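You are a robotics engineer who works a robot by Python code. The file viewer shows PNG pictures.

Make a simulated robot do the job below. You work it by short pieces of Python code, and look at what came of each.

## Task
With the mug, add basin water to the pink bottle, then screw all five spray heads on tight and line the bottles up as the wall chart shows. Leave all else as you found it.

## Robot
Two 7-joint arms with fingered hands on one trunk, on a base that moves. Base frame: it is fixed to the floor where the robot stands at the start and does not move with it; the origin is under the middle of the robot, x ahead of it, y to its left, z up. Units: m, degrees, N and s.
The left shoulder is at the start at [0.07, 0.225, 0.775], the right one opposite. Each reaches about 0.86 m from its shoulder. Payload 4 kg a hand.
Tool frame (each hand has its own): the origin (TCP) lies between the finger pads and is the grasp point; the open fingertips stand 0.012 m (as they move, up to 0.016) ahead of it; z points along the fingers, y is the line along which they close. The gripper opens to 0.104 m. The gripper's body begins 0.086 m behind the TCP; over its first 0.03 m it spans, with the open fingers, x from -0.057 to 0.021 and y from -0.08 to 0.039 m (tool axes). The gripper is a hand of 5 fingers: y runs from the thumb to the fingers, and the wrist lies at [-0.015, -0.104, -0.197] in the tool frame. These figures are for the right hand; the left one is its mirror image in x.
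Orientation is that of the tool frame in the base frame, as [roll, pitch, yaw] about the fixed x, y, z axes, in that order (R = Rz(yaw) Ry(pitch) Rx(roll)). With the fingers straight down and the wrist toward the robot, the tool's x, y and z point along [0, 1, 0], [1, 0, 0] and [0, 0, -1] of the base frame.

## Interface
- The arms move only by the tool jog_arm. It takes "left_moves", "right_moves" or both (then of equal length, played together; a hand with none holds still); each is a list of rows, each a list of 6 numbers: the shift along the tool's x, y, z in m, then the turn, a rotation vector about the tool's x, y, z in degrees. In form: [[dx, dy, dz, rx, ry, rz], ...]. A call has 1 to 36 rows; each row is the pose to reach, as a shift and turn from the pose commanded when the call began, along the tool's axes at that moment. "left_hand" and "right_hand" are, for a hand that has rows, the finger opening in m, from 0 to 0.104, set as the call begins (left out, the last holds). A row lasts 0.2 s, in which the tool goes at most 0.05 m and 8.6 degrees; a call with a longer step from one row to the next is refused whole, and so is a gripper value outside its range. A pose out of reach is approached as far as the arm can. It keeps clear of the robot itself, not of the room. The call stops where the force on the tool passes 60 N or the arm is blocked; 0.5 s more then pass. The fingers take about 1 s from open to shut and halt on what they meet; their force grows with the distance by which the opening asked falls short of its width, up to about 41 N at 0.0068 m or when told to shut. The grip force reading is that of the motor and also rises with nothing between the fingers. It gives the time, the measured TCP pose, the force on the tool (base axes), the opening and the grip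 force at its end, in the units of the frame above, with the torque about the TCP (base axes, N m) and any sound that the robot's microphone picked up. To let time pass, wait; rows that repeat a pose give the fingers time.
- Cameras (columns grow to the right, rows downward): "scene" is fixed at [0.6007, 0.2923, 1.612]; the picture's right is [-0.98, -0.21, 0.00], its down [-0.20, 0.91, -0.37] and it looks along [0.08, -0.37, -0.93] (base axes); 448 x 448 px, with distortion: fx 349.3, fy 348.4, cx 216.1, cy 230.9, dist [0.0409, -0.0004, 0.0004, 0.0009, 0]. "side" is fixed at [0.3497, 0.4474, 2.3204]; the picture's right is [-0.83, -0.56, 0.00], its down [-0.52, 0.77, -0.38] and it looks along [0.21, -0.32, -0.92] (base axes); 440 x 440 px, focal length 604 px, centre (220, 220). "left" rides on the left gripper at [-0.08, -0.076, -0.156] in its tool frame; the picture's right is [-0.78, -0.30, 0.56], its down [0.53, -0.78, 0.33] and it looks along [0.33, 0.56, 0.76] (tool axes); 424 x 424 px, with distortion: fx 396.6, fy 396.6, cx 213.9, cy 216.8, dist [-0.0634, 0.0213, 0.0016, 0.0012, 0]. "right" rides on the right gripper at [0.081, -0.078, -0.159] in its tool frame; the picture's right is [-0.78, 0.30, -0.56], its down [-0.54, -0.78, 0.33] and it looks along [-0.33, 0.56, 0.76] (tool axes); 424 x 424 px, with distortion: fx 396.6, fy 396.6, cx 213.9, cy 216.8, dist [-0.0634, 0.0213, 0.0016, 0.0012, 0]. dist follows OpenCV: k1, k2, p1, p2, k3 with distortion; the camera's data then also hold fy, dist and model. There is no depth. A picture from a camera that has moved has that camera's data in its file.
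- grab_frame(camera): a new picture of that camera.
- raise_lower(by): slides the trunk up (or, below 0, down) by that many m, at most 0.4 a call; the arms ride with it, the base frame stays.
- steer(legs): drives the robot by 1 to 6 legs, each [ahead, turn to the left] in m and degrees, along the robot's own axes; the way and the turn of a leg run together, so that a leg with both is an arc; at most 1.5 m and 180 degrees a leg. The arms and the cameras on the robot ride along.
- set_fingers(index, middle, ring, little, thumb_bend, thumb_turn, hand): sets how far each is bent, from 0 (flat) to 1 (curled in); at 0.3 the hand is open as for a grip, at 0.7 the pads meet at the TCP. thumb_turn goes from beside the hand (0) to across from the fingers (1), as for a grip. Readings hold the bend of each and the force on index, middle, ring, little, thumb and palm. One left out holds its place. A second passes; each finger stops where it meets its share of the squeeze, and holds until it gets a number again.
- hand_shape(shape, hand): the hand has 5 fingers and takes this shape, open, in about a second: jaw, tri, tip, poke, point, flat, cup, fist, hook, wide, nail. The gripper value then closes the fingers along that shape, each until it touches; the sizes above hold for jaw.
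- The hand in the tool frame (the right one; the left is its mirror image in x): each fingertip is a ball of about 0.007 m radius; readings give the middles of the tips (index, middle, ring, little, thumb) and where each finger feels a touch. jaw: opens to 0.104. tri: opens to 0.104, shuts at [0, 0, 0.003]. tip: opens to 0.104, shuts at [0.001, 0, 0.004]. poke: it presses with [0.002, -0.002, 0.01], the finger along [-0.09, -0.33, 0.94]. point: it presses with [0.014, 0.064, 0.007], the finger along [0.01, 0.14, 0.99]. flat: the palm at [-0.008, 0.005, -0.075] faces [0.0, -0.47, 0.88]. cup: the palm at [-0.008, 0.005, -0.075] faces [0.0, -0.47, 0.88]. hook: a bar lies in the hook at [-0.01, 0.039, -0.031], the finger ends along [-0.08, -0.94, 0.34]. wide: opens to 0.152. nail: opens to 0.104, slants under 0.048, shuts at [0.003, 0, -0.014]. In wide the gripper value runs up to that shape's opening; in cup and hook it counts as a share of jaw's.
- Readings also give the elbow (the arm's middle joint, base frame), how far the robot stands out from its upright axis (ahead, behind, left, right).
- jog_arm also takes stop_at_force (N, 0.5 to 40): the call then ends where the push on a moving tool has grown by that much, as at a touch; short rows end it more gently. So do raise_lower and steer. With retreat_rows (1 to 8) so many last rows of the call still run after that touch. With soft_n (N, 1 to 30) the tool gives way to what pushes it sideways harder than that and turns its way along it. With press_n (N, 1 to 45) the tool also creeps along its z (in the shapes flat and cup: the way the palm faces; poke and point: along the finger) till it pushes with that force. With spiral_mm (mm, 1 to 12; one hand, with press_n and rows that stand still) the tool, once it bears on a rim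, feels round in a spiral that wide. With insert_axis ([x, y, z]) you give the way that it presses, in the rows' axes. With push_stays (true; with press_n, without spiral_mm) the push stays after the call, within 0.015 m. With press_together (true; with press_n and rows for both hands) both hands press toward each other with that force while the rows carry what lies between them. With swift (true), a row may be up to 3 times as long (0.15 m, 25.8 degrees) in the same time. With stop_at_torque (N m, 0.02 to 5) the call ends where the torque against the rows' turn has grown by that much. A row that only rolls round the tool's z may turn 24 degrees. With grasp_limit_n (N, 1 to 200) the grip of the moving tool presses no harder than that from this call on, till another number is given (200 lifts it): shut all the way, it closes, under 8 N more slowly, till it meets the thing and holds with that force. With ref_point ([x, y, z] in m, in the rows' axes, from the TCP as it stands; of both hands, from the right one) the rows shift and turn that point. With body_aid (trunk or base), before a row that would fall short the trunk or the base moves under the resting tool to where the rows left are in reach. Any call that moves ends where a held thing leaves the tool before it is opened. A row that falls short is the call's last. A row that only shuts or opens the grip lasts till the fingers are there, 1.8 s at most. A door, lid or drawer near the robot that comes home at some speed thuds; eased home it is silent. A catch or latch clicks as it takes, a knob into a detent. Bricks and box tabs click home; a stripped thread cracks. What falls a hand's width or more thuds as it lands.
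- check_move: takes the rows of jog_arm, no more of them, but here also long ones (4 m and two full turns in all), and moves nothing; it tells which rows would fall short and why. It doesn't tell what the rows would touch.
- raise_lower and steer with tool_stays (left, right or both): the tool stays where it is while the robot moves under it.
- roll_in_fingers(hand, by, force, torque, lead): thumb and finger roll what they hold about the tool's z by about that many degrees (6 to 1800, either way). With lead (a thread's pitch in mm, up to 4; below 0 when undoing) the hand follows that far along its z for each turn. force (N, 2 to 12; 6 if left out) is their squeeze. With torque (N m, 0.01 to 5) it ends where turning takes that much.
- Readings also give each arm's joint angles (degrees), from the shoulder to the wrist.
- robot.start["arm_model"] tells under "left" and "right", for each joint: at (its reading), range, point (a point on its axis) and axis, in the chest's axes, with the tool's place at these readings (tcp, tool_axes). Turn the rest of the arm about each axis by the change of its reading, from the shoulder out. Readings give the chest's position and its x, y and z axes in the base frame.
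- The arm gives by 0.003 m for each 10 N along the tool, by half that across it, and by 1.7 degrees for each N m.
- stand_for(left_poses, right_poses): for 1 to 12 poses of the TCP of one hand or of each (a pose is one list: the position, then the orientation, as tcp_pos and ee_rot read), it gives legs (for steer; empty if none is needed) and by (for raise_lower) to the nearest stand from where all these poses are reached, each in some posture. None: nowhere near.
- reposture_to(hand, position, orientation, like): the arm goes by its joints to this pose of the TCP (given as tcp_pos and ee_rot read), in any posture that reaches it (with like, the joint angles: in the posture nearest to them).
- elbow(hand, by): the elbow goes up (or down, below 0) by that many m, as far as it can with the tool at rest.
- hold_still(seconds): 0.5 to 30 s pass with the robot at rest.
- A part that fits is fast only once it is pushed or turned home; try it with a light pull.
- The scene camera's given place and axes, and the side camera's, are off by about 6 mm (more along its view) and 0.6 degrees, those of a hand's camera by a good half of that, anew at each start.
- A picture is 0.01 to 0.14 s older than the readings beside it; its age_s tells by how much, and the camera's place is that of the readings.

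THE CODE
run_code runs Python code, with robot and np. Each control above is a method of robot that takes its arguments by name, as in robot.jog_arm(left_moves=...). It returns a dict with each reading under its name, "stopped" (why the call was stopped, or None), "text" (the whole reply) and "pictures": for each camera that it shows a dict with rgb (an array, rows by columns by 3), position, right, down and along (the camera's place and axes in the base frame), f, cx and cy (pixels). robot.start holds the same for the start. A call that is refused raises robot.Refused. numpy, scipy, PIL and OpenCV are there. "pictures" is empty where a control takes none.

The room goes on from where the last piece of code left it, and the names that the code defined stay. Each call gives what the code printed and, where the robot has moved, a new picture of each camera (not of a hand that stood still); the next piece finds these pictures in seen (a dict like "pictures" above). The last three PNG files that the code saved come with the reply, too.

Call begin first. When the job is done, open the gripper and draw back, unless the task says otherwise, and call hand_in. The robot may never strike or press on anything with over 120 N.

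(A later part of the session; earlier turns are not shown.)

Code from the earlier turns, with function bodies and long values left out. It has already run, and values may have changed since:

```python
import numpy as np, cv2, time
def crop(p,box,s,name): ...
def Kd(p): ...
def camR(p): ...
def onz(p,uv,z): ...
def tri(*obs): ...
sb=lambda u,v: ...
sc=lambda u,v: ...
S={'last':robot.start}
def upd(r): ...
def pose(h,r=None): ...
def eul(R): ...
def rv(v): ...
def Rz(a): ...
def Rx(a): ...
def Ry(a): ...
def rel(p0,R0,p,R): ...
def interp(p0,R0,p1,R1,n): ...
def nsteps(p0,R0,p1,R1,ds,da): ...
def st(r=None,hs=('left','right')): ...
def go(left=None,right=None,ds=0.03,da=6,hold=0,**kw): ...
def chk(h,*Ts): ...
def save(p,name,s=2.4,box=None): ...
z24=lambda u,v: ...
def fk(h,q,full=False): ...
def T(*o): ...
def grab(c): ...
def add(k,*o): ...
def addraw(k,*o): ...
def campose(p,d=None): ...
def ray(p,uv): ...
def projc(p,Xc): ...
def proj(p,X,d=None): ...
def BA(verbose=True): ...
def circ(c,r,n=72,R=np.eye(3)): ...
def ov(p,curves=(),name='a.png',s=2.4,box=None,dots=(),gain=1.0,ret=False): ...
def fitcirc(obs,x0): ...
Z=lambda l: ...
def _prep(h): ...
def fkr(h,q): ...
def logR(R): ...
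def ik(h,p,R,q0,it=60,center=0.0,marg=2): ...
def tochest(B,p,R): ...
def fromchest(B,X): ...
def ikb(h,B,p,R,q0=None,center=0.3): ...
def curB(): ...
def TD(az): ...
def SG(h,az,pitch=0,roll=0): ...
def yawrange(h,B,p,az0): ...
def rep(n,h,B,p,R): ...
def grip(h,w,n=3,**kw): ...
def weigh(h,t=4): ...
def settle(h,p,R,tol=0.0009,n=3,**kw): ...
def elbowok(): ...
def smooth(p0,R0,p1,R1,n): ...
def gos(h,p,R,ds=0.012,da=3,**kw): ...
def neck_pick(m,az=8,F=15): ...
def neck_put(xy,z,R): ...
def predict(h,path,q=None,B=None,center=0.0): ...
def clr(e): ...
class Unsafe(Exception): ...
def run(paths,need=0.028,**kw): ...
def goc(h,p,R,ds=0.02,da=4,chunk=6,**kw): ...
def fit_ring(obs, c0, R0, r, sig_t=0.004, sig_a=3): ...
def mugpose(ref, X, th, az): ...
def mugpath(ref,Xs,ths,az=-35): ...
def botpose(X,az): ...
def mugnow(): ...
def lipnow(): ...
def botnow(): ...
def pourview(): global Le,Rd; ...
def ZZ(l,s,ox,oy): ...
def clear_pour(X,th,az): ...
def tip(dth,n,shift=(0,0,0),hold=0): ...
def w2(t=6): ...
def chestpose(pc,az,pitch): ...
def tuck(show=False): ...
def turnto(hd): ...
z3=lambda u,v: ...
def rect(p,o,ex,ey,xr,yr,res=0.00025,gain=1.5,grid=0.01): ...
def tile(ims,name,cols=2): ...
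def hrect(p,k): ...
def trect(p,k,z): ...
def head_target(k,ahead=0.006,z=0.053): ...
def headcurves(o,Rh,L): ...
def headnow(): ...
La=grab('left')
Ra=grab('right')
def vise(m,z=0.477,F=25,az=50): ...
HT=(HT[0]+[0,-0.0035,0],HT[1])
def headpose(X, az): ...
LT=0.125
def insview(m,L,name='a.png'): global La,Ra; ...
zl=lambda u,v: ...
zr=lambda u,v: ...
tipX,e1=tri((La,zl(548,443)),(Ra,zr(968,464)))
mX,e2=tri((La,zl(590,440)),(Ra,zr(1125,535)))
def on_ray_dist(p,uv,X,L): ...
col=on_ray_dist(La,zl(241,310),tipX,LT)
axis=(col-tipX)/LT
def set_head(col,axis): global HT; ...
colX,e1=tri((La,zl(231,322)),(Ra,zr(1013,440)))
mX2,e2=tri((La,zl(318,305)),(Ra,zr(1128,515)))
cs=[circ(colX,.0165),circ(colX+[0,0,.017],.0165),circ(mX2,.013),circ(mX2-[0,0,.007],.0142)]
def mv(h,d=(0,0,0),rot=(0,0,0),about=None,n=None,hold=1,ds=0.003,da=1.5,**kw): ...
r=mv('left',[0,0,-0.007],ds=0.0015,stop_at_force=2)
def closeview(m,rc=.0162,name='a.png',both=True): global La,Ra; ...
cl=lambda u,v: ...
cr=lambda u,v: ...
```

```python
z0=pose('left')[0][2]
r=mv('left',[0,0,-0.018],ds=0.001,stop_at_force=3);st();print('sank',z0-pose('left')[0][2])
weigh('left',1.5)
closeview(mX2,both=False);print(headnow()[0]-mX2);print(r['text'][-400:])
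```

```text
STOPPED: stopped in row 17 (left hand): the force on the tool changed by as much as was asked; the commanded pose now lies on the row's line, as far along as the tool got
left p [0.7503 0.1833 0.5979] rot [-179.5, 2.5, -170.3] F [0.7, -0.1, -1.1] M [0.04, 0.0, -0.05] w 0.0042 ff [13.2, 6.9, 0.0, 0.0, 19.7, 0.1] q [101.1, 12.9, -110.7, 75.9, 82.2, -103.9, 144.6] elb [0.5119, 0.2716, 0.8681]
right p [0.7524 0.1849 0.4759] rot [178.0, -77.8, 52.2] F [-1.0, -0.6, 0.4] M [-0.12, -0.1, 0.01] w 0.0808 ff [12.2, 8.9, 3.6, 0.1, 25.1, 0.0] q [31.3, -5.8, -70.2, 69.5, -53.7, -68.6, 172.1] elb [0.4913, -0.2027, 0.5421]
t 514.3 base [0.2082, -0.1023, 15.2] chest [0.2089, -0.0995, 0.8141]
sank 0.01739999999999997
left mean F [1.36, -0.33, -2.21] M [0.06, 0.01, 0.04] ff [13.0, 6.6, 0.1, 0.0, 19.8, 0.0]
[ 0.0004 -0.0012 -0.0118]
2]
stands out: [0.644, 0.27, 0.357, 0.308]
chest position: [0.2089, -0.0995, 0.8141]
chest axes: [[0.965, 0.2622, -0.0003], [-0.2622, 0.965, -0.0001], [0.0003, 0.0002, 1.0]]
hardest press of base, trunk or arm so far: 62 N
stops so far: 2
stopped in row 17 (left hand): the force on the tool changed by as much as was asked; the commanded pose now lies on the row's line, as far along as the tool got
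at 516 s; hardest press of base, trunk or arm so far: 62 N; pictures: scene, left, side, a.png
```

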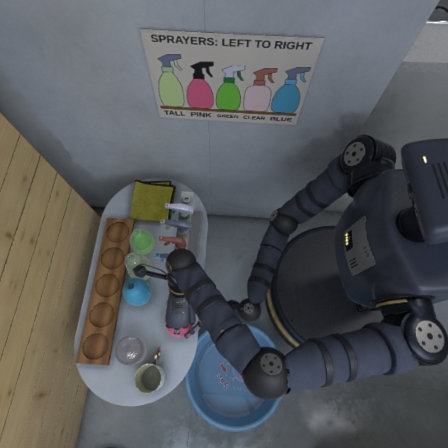

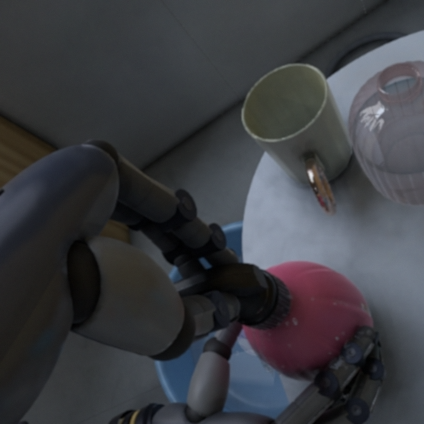

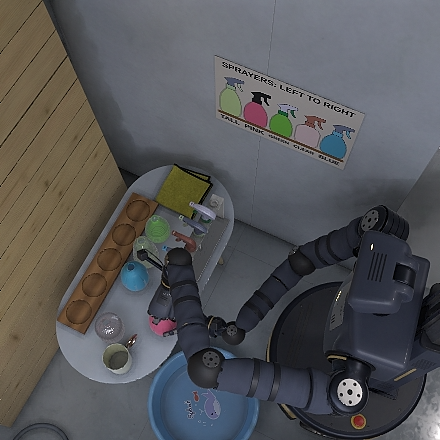

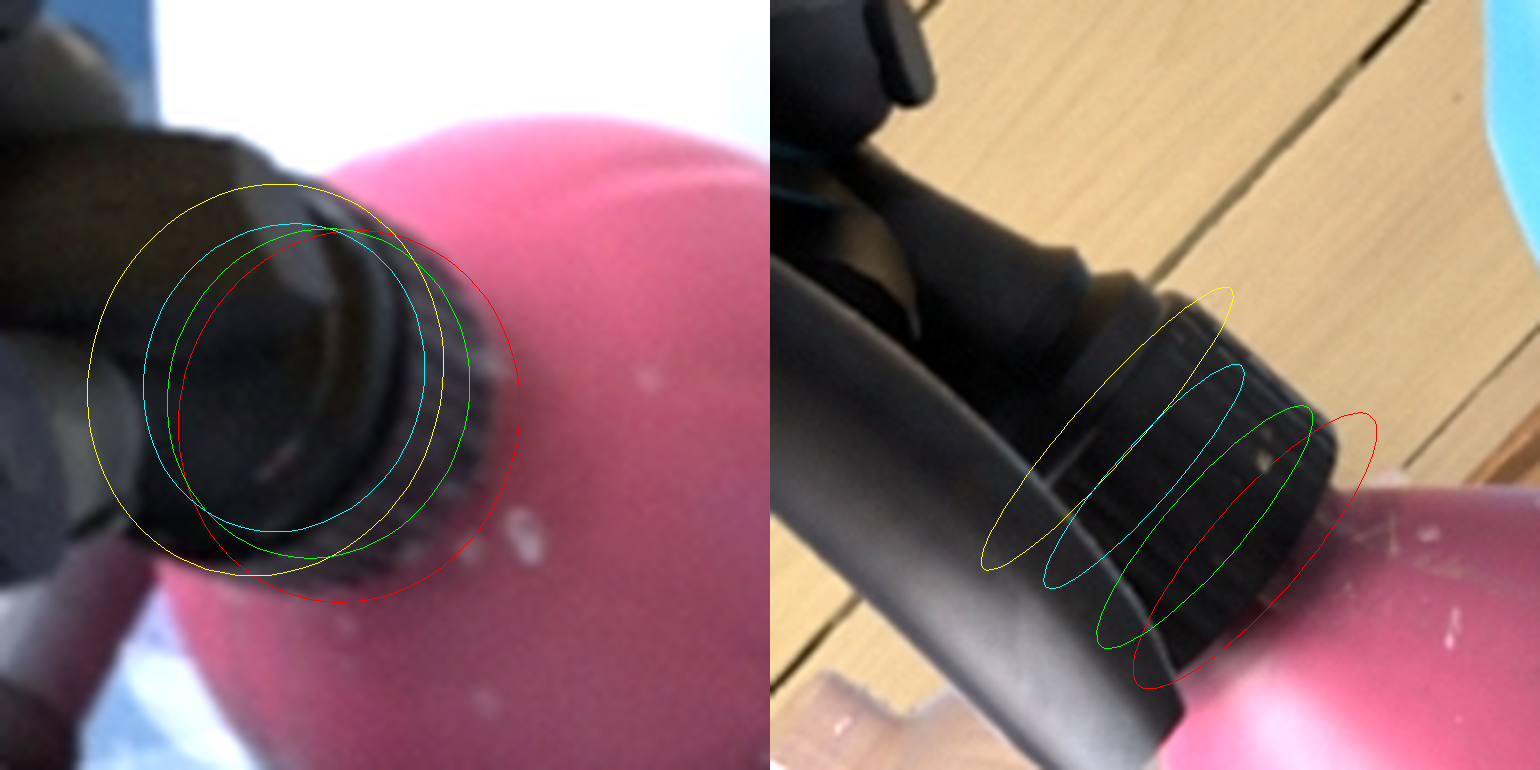

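```python
def hand_az():
    R=pose('left')[1];return np.degrees(np.arctan2(R[1,1],R[0,1]))
def turn(deg,c,step=4,**kw):
    a0=hand_az();r=mv('left',[0,0,0],[0,0,-deg],about=[c[0],c[1],0],da=step,hold=kw.pop('hold',2),**kw)
    print('az %.1f -> %.1f z %.4f'%(a0,hand_az(),r['left_tcp_pos'][2]),'F',r.get('left_mean force',r['left_force']),'M',r['left_moment'],'RM',r['right_moment'],'ff',r['left_finger forces'],'tips',[t[1] for t in np.array(r['left_fingertips'])[[0,1,4]].tolist()])
    return r
AXP=mX2[:2].copy()
ims=[]
for i in range(3):
    r=turn(15,AXP,step=3,press_n=3,stop_at_torque=0.3)
    ims.append(ov(grab('right'),gain=1.6,s=2.5,box=(0,50,250,330),ret=True))
    if r['stopped']: break
print(r['text'][-600:])
tile(ims,'a.png',3)
```

```text
az 99.7 -> 84.8 z 0.5989 F [-0.35, 0.55, 2.61] M [-0.03, 0.04, 0.07] RM [-0.12, -0.03, -0.03] ff [13.9, 8.6, 0.0, 0.0, 22.7, 0.0] tips [0.0057, 0.0116, -0.0136]
az 84.8 -> 69.8 z 0.5987 F [-0.69, -0.69, 3.09] M [0.0, 0.03, 0.05] RM [-0.08, -0.1, 0.0] ff [13.3, 6.3, 0.1, 0.1, 20.8, 0.0] tips [0.0088, 0.0101, -0.013]
az 69.8 -> 55.2 z 0.5991 F [-0.32, -0.82, 2.58] M [0.04, -0.01, 0.04] RM [-0.07, -0.09, -0.03] ff [13.8, 6.3, 0.0, 0.1, 20.7, 0.0] tips [0.0088, 0.0098, -0.013]
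ch: [[0.0063, 0.0454, -0.0045], [-0.0125, 0.0464, 0.0032], [-0.0271, 0.046, 0.0007], -, [0.0, -0.0403, 0.0011]]
right_joint angles: [31.4, -5.9, -70.2, 69.4, -53.7, -68.6, 172.1]
right_elbow: [0.4942, -0.201, 0.5383]
left joints allow a turn about the tool's z of: [210.0, -100.0]
trunk travel left (down, up): [-0.309, 0.631]
robot x, y, heading: [0.2082, -0.1023, 15.2]
stands out: [0.644, 0.27, 0.425, 0.308]
chest position: [0.2085, -0.0997, 0.8141]
chest axes: [[0.965, 0.2621, 0.0003], [-0.2621, 0.965, 0.0], [-0.0003, 0.0, 1.0]]
hardest press of base, trunk or arm so far: 62 N
stops so far: 2
at 523 s; hardest press of base, trunk or arm so far: 62 N; pictures: scene, left, side, a.png
```

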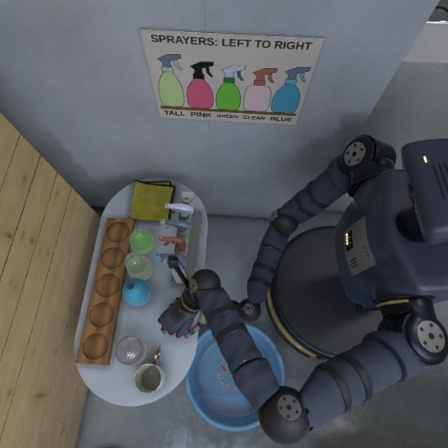

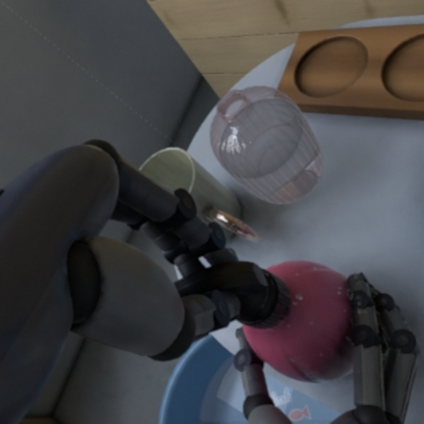

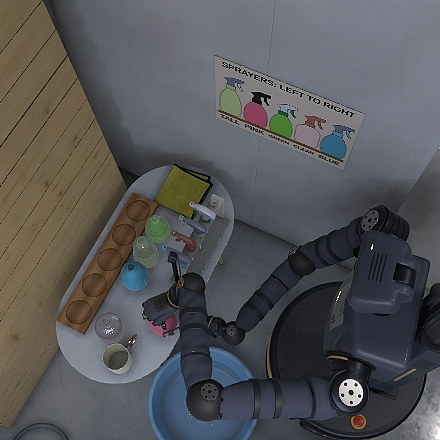

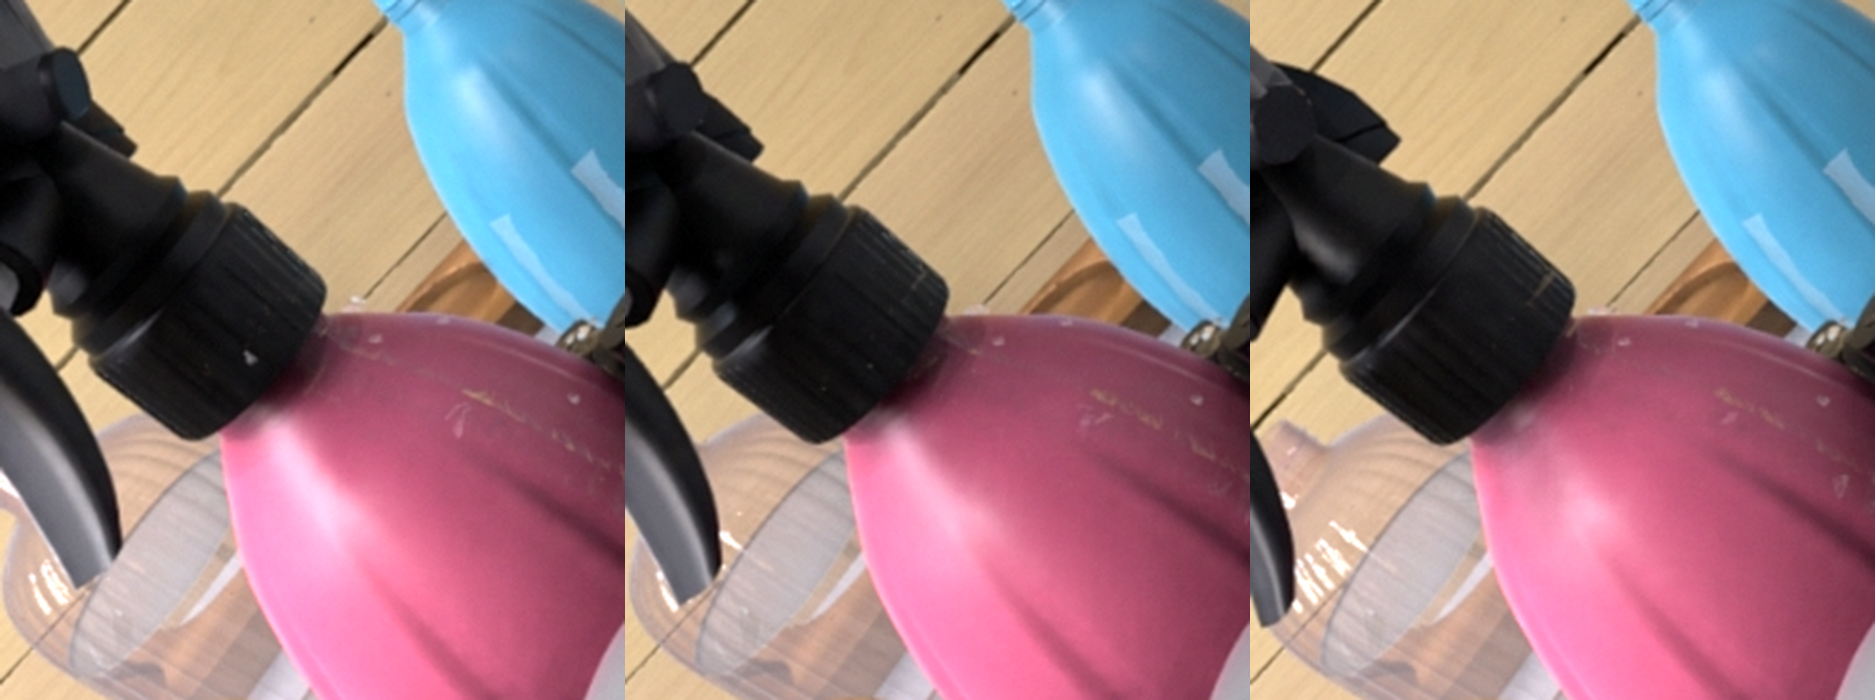

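```python
ims=[]
for i in range(5):
    r=turn(31,AXP,step=4,press_n=3,stop_at_torque=0.25)
    ims.append(ov(grab('right'),gain=1.8,s=2.5,box=(0,50,250,330),ret=True))
    if r['stopped']: break
st()
tile(ims,'a.png',3)
```

```text
az 55.2 -> 23.9 z 0.5997 F [-0.52, 0.14, 2.74] M [0.02, -0.02, 0.05] RM [-0.09, -0.05, -0.06] ff [13.9, 6.6, 0.0, 0.1, 20.6, 0.1] tips [0.0088, 0.0098, -0.013]
az 23.9 -> -7.0 z 0.5981 F [-0.05, -0.06, 2.8] M [0.07, -0.03, 0.01] RM [-0.07, -0.02, -0.05] ff [13.0, 7.5, 0.0, 0.1, 21.1, 0.2] tips [0.008, 0.0099, -0.0125]
az -7.0 -> -38.1 z 0.5978 F [-0.21, 0.84, 2.64] M [0.01, -0.02, 0.02] RM [-0.04, -0.09, 0.01] ff [12.9, 7.2, 0.0, 0.0, 20.7, 0.0] tips [0.008, 0.0096, -0.0125]
az -38.1 -> -69.0 z 0.5985 F [0.17, 1.17, 2.46] M [0.05, 0.0, 0.01] RM [-0.04, -0.07, -0.06] ff [13.4, 6.2, 0.1, 0.1, 20.5, 0.0] tips [0.008, 0.0096, -0.013]
az -69.0 -> -100.2 z 0.5972 F [1.15, 0.97, 2.88] M [0.05, 0.0, 0.05] RM [-0.06, -0.08, -0.03] ff [16.0, 5.9, 0.1, 0.0, 23.3, 0.1] tips [0.008, 0.0098, -0.013]
left p [0.7581 0.1766 0.5972] rot [-179.8, 2.8, -10.2] F [0.6, 0.8, 2.1] M [0.05, 0.0, 0.05] w 0.0044 ff [16.0, 5.9, 0.1, 0.0, 23.3, 0.1] q [85.9, 21.2, -84.4, 47.9, 121.2, -92.1, -87.1] elb [0.4953, 0.3176, 0.7932]
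right p [0.7522 0.1845 0.4763] rot [178.7, -77.8, 51.3] F [-0.9, -0.4, 0.3] M [-0.06, -0.08, -0.03] w 0.0779 ff [12.0, 9.9, 3.7, 0.1, 25.3, 0.0] q [31.3, -5.8, -70.2, 69.6, -53.7, -68.6, 172.1] elb [0.4912, -0.2033, 0.5372]
t 534.4 base [0.2082, -0.1023, 15.2] chest [0.2085, -0.0995, 0.8141]
at 535 s; hardest press of base, trunk or arm so far: 62 N; pictures: scene, left, side, a.png
```

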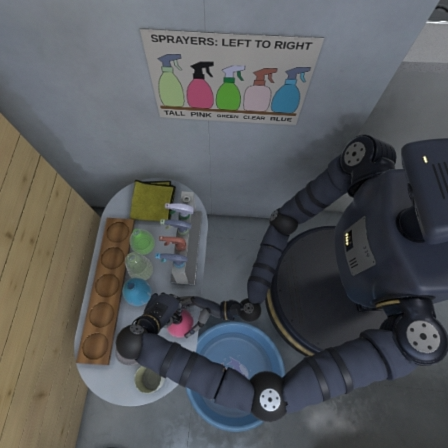

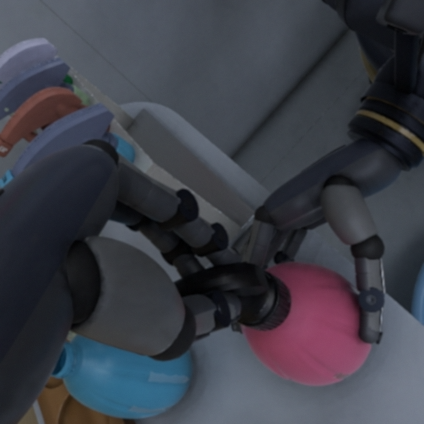

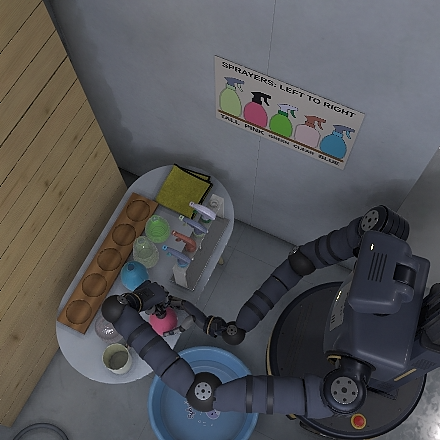

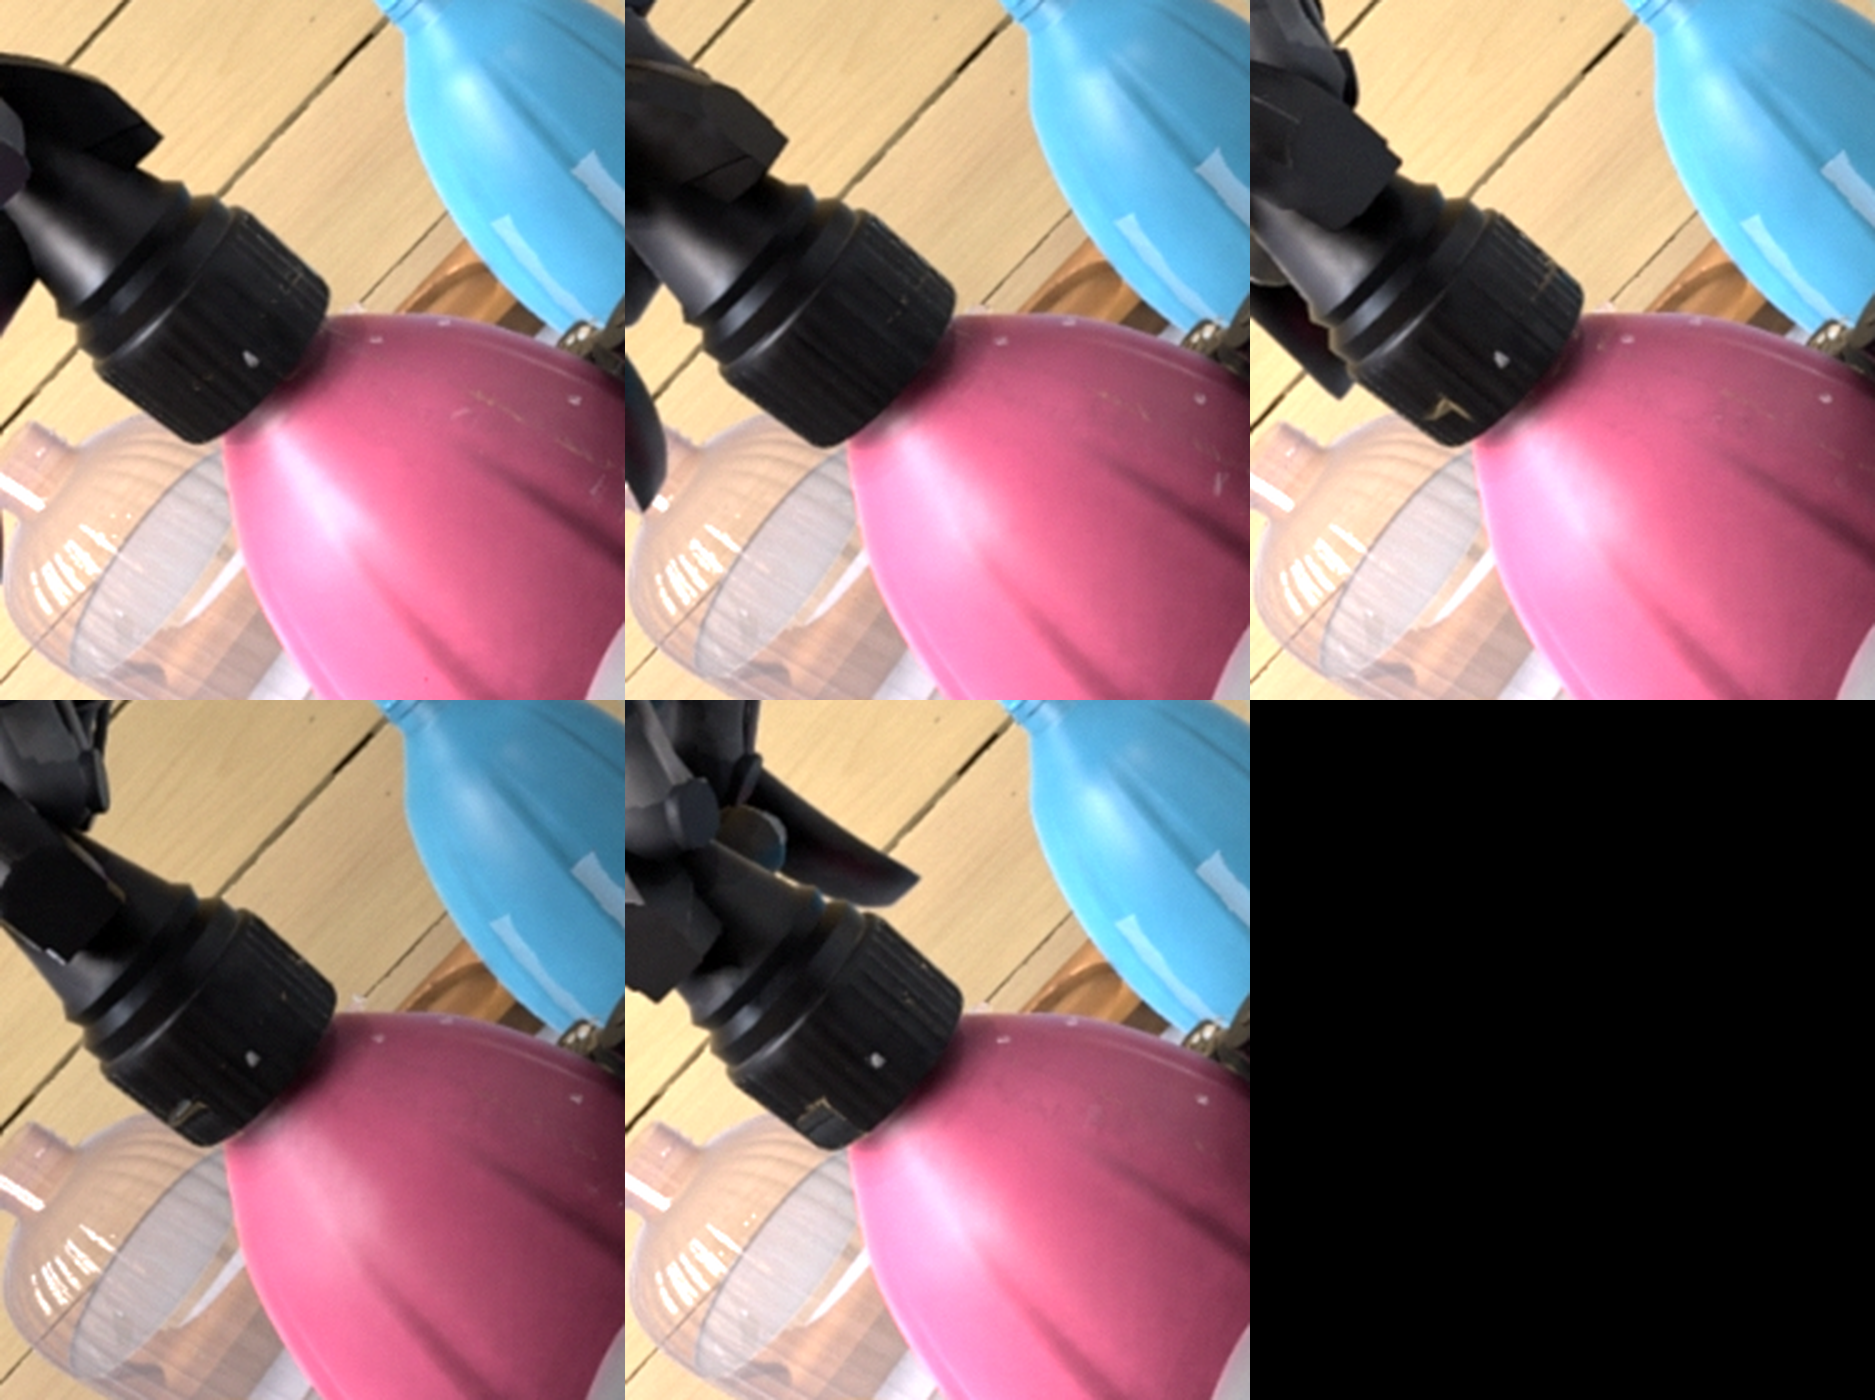

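```python
def grasp_yaw():
    t=np.array(S['last']['left_fingertips']);return np.degrees(np.arctan2(t[1,1]-t[0,1],t[1,0]-t[0,0]))
ST={'side':90}   # nozzle azimuth minus hand azimuth
def nozzle_az(): return hand_az()+ST['side']-grasp_yaw()
def wrap(a): return (a+180)%360-180
def release_up(h=0.036):
    r=grip('left',0.036,n=3); p,R=pose('left'); r=mv('left',[0,0,h],ds=0.006,stop_at_force=3); return p
def over_head(c,naz,z,ahead=0.006):
    # choose the hand azimuth that leaves the longest clockwise stroke
    cand=[(wrap(naz-s),s) for s in (90,-90)];cand=[x for x in cand if -80<x[0]<=101];az,s=max(cand)
    ST['side']=s;pt=np.r_[c[:2],z]+ahead*(Rz(naz)@[1,0,0]);p,R=pose('left');a0=hand_az()
    n=int(abs(az-a0)/6)+2;pth=[(p+(pt-p)*t,TD(a0+(az-a0)*t)) for t in np.linspace(0,1,n+1)[1:]]
    r=run({'left':pth+[pth[-1]]});settle('left',pt,TD(az),n=2);return pt,TD(az)
def headview(c,naz,zc,name='a.png'):
    global La,Ra
    La=grab('left');Ra=grab('right');cs=headcurves(np.r_[c[:2],zc],Rz(naz),0.0)
    tile([ov(La,cs,gain=1.8,s=3,box=(140,160,404,424),ret=True),ov(Ra,cs,gain=1.5,s=2.6,box=(0,20,304,324),ret=True)],name)
naz=nozzle_az();print(naz)
p0=release_up();ZG=p0[2]
pt,Rt=over_head(AXP,naz,ZG+0.036);st(hs=['left'])
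headview(AXP,naz,ZG-0.055)
```

```text
-15.538004775525776
left w 0.0376 f 0.1 [0.0, 0.1, 0.0, 0.1, 0.0, 0.0] F [0.4, -0.1, -0.6] M [0.01, 0.01, -0.03] tips [[-0.0088, 0.0244, 0.0042], [0.0089, 0.0249, 0.0041], [0.0251, -0.0065, -0.0557], [0.036, -0.0079, -0.0623], [-0.0007, -0.0257, 0.0028]]
settled left [-0.0004 -0.0005  0.0005] [0.1 0.2 0.1]
left p [0.7594 0.179  0.6334] rot [179.9, -0.2, 164.6] F [0.1, -0.3, -0.3] M [0.0, 0.02, 0.01] w 0.0371 ff [0.0, 0.0, 0.1, 0.0, 0.0, 0.0] q [100.3, 18.1, -101.7, 83.7, 69.5, -103.4, 121.5] elb [0.4982, 0.2994, 0.8631]
t 545.8 base [0.2082, -0.1023, 15.2] chest [0.2082, -0.099, 0.812]
at 546 s; hardest press of base, trunk or arm so far: 62 N; pictures: scene, left, side, a.png
```

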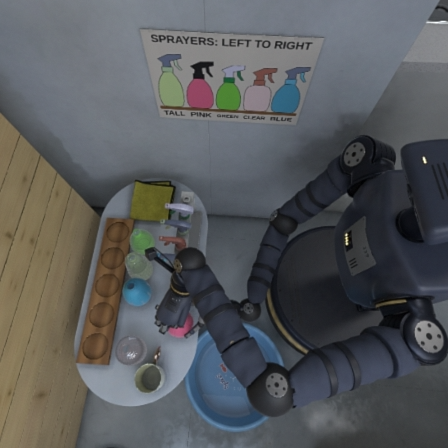

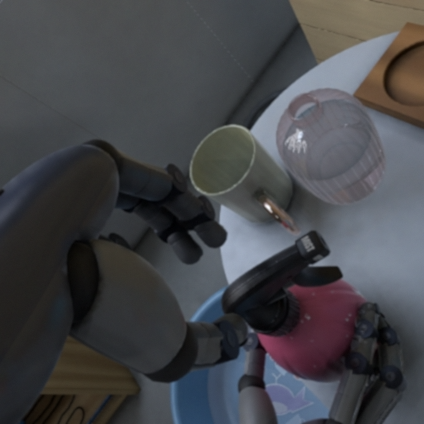

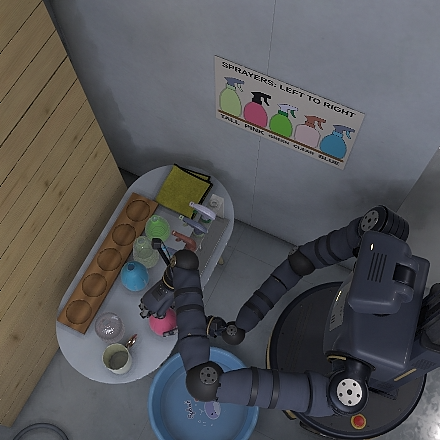

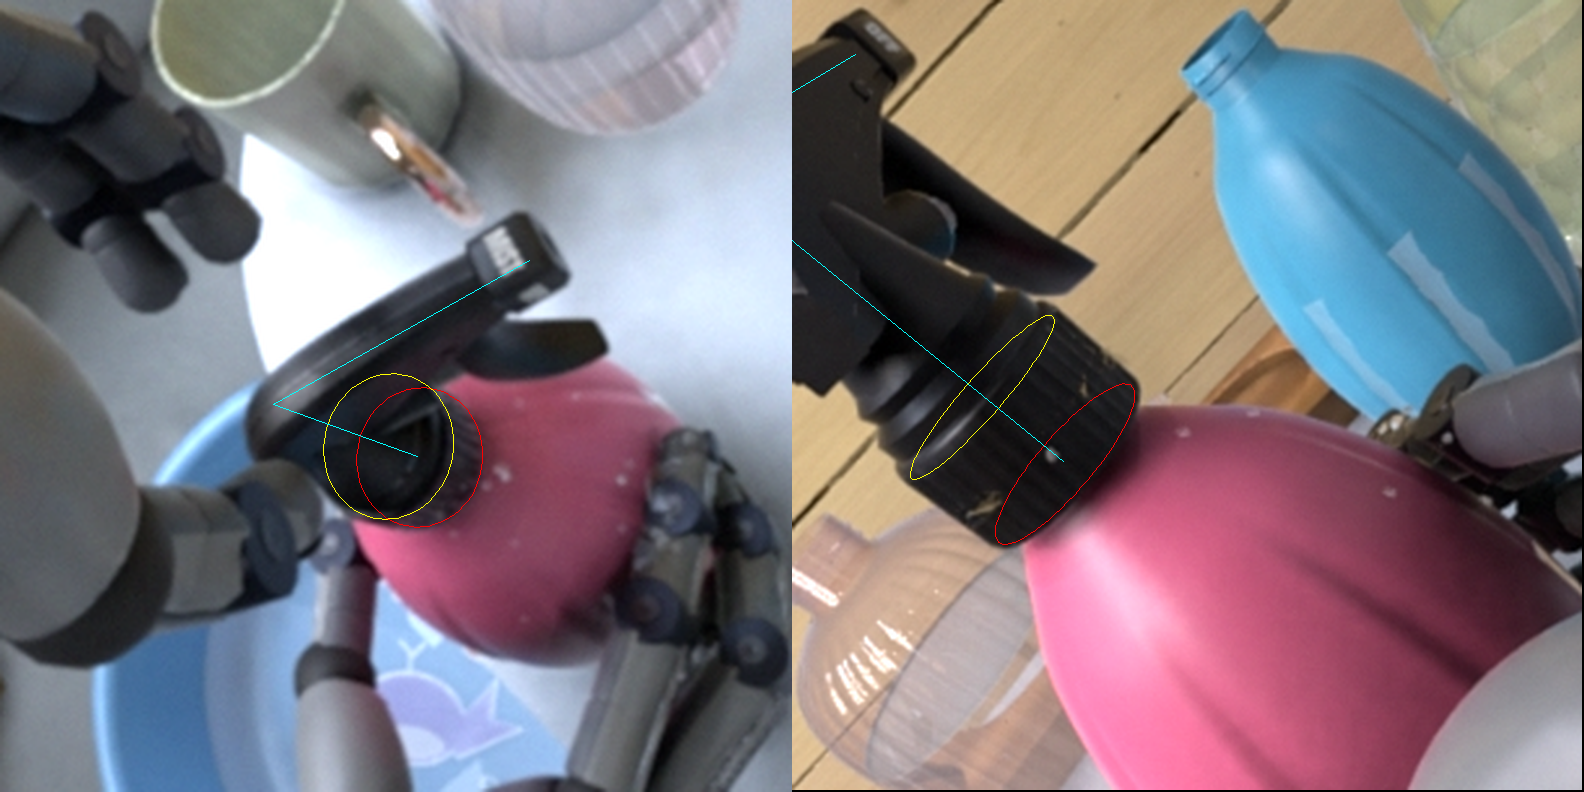

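```python
def down_grip(pt,Rt,F=22):
    r=go(left=(pt-[0,0,0.036],Rt),ds=0.004,stop_at_force=2.5)
    if r['stopped']: raise RuntimeError('touch')
    return grip('left',0.0,n=4,grasp_limit_n=F)
down_grip(pt,Rt)
ims=[]
for i in range(6):
    r=turn(30,AXP,step=3,press_n=3,stop_at_torque=0.2)
    ims.append(ov(grab('right'),gain=1.8,s=2.5,box=(0,50,250,330),ret=True))
    if r['stopped']: break
print(r['text'][-300:])
tile(ims,'a.png',3)
```

```text
left w 0.0081 f 22.1 [10.8, 10.1, 0.0, 0.0, 19.7, 0.1] F [0.1, 0.9, 0.9] M [0.08, -0.01, 0.0] tips [[-0.0074, 0.0102, 0.0039], [0.0081, 0.0107, 0.0024], [0.0243, -0.0068, -0.0631], [0.0356, -0.0075, -0.0674], [-0.0001, -0.0138, 0.0016]]
az 74.6 -> 44.3 z 0.5952 F [-0.1, 1.86, 3.11] M [-0.01, -0.04, 0.0] RM [-0.02, 0.0, 0.0] ff [11.8, 10.4, 0.0, 0.0, 20.6, 0.1] tips [0.0076, 0.0107, -0.0138]
az 44.3 -> 14.5 z 0.5952 F [1.63, 1.7, 2.56] M [0.07, 0.07, 0.05] RM [0.0, -0.03, -0.04] ff [14.7, 9.9, 0.0, 0.0, 23.5, 0.1] tips [0.0059, 0.0096, -0.0138]
az 14.5 -> -15.7 z 0.5957 F [1.89, 0.55, 3.47] M [-0.03, -0.07, -0.01] RM [-0.08, -0.12, 0.02] ff [12.7, 10.6, 0.0, 0.1, 19.4, 0.0] tips [0.0091, 0.0089, -0.0131]
az -15.7 -> -45.5 z 0.5930 F [2.01, -0.72, 3.0] M [0.01, 0.01, -0.02] RM [-0.1, -0.13, 0.05] ff [12.5, 10.5, 0.0, 0.0, 21.2, 0.1] tips [0.0071, 0.0114, -0.0137]
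az -45.5 -> -75.8 z 0.5931 F [1.14, -2.28, 2.93] M [-0.09, -0.03, -0.04] RM [-0.15, -0.13, -0.03] ff [15.1, 9.5, 0.1, 0.1, 19.9, 0.1] tips [0.0087, 0.0092, -0.0131]
az -75.8 -> -105.7 z 0.5935 F [-0.63, -1.38, 3.25] M [-0.07, -0.03, 0.04] RM [-0.1, -0.09, -0.06] ff [9.8, 10.9, 0.0, 0.0, 19.5, 0.0] tips [0.0074, 0.0108, -0.0137]
down, up): [-0.309, 0.631]
robot x, y, heading: [0.2082, -0.1023, 15.2]
stands out: [0.722, 0.27, 0.408, 0.308]
chest position: [0.2088, -0.1002, 0.8135]
chest axes: [[0.965, 0.2622, 0.0003], [-0.2622, 0.965, 0.0], [-0.0003, 0.0, 1.0]]
hardest press of base, trunk or arm so far: 62 N
stops so far: 2
at 568 s; hardest press of base, trunk or arm so far: 62 N; pictures: scene, left, side, a.png
```

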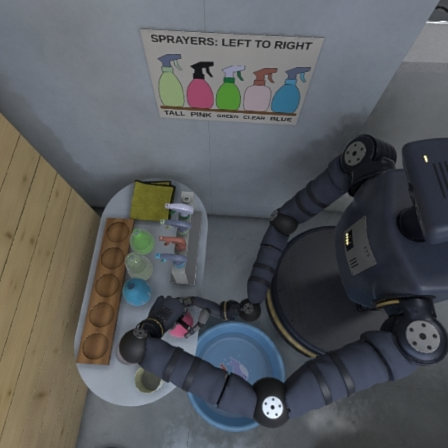

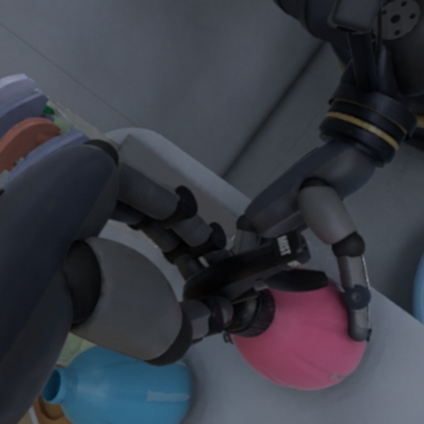

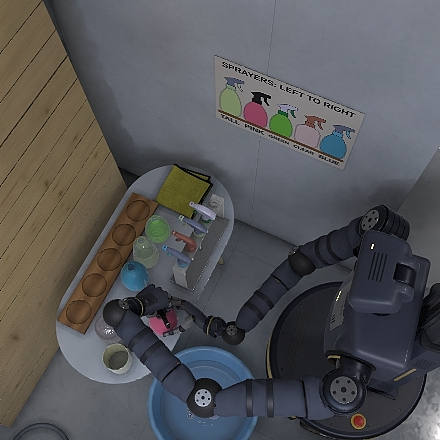

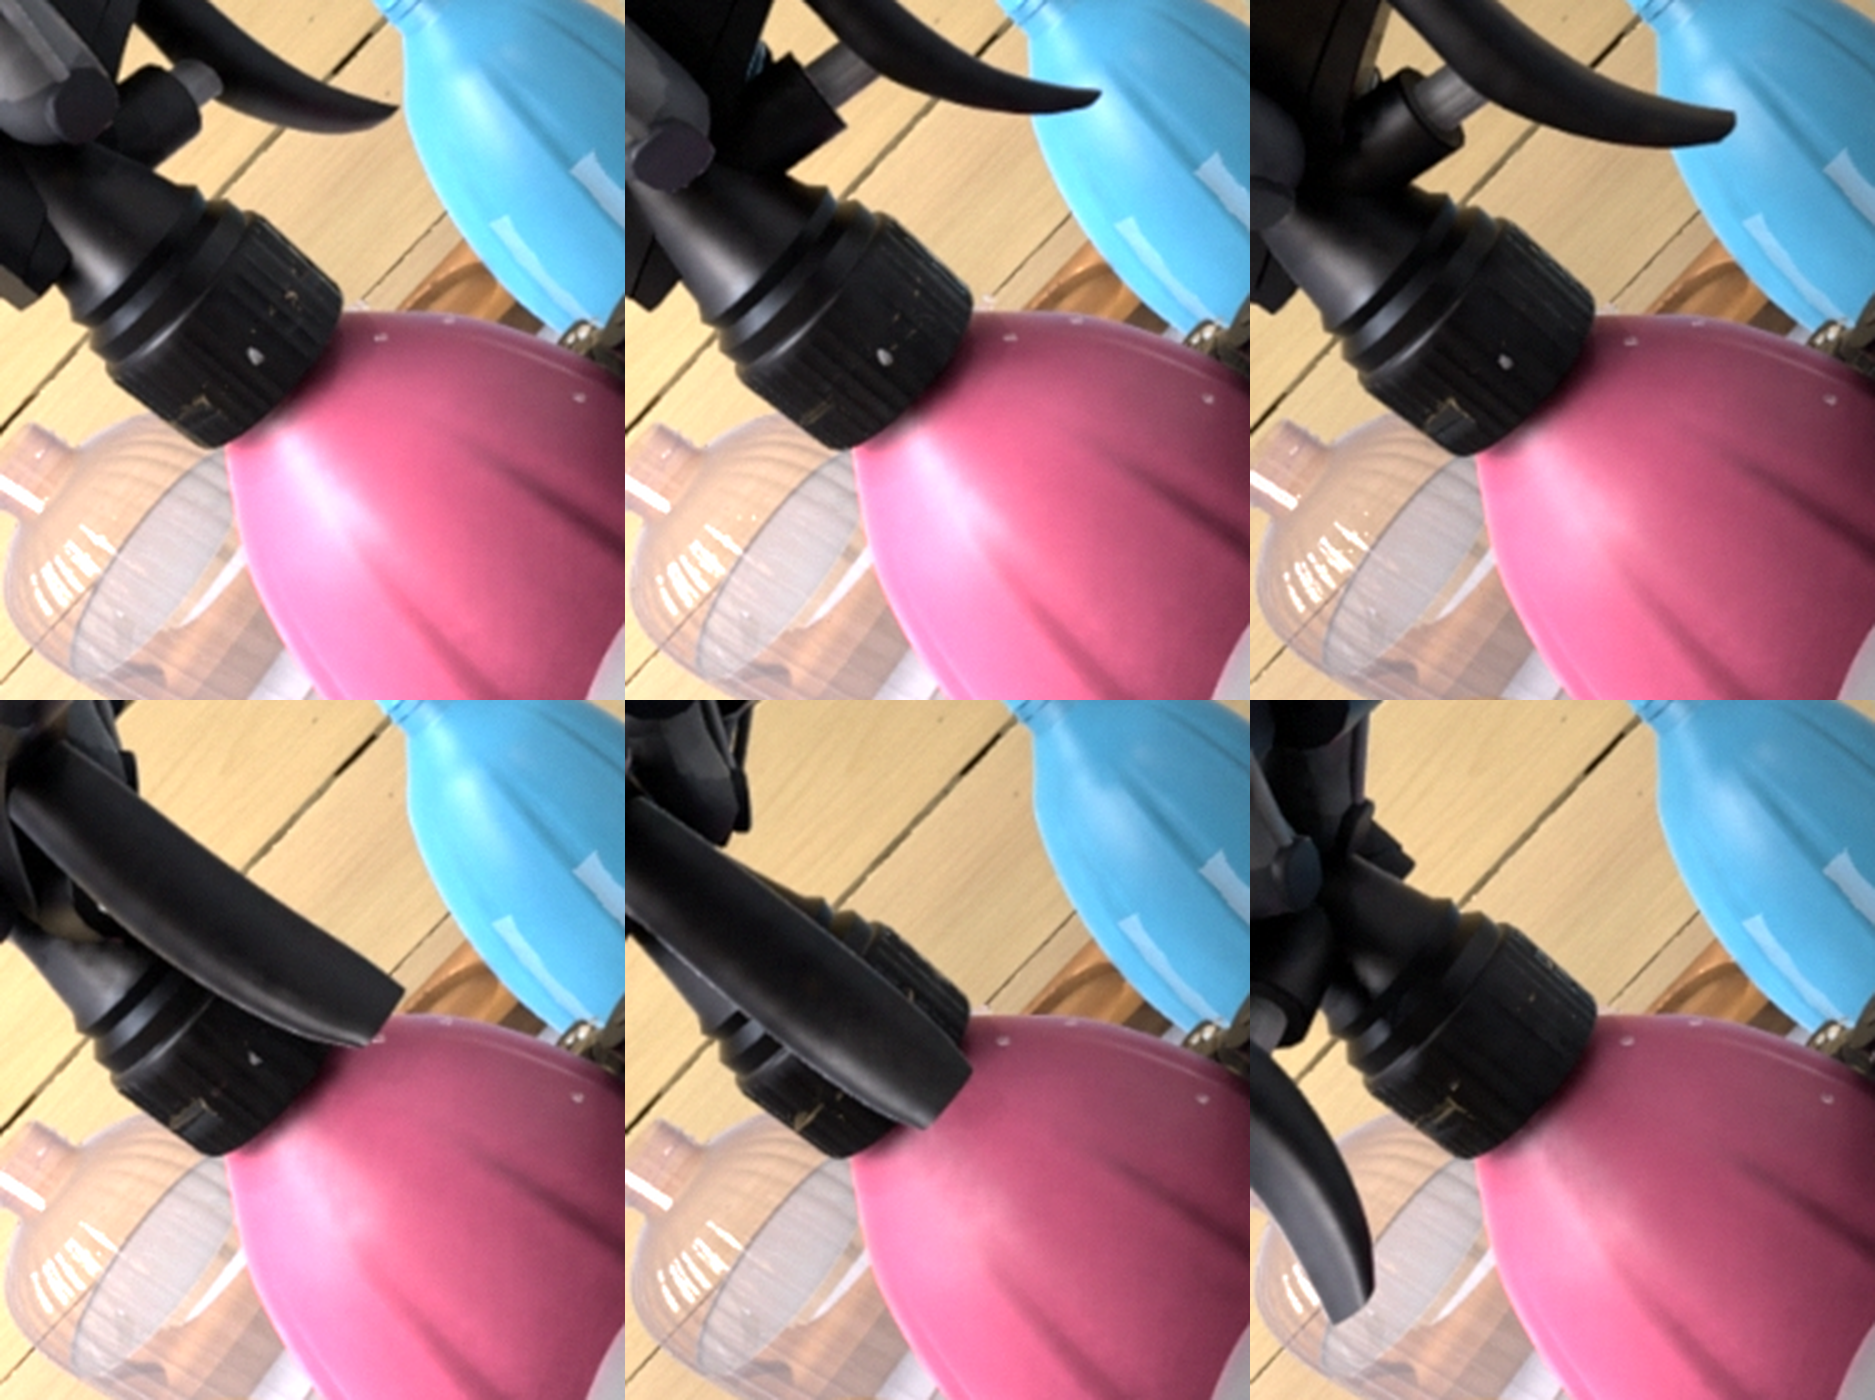

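```python
TOT=380
def stroke(c,stop=0.2,end=-106,F=22,name='a.png',seg=30,step=3):
    global TOT
    naz=nozzle_az();p0=release_up();pt,Rt=over_head(c,naz,p0[2]+0.036);down_grip(pt,Rt,F)
    return spin(c,stop,end,name,seg,step)
def spin(c,stop=0.2,end=-106,name='a.png',seg=30,step=3):
    global TOT
    ims=[];r=S['last'];hit=False
    while hand_az()>end+3:
        a0=hand_az();r=turn(min(seg,a0-end),c,step=step,press_n=3,stop_at_torque=stop);TOT+=a0-hand_az()
        ims.append(ov(grab('right'),gain=1.8,s=2,box=(0,50,250,330),ret=True))
        if r['stopped'] or r['left_moment'][2]>0.16: hit=True;print(r['text'][-300:]);break
    print('total',TOT,'hit',hit)
    if ims: tile(ims[-3:],name,3)
    return hit
stroke(AXP)
```

```text
left w 0.0344 f 0.1 [0.1, 0.0, 0.0, 0.0, 0.0, 0.0] F [-0.8, -0.4, -0.2] M [-0.02, -0.02, -0.05] tips [[-0.0092, 0.0248, 0.0033], [0.0082, 0.0246, 0.0046], [0.0238, -0.0063, -0.0559], [0.0358, -0.0086, -0.0622], [0.0007, -0.0266, 0.0025]]
settled left [-0.0007  0.0002  0.0001] [0.4 0.1 0.1]
left w 0.0063 f 22.3 [11.6, 9.3, 0.1, 0.1, 20.5, 0.0] F [1.8, 0.0, -0.5] M [0.0, -0.06, 0.0] tips [[-0.0098, 0.011, 0.0038], [0.008, 0.0097, 0.003], [0.0252, -0.0069, -0.0622], [0.0356, -0.0076, -0.068], [-0.0003, -0.0122, 0.003]]
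az 62.5 -> 32.6 z 0.5910 F [0.72, 0.28, 2.75] M [-0.02, -0.05, 0.06] RM [-0.09, -0.06, -0.07] ff [12.3, 9.4, 0.0, 0.0, 21.4, 0.0] tips [0.011, 0.0097, -0.0105]
STOPPED: stopped in row 11 (left hand): the torque grew by the amount asked; the commanded pose is now the measured one
az 32.6 -> 3.4 z 0.5924 F [-0.3, -0.6, 0.2] M [-0.02, -0.03, 0.27] RM [-0.09, -0.02, -0.25] ff [18.2, 6.0, 0.0, 0.1, 24.2, 0.0] tips [0.013, 0.0078, -0.0112]
st position: [0.2081, -0.0994, 0.8124]
chest axes: [[0.965, 0.2622, -0.0001], [-0.2622, 0.965, -0.0001], [0.0, 0.0002, 1.0]]
hardest press of base, trunk or arm so far: 62 N
stops so far: 2
stopped in row 11 (left hand): the torque grew by the amount asked; the commanded pose is now the measured one
total 439.0982546634823 hit True
at 591 s; hardest press of base, trunk or arm so far: 62 N; pictures: scene, left, side, a.png
```

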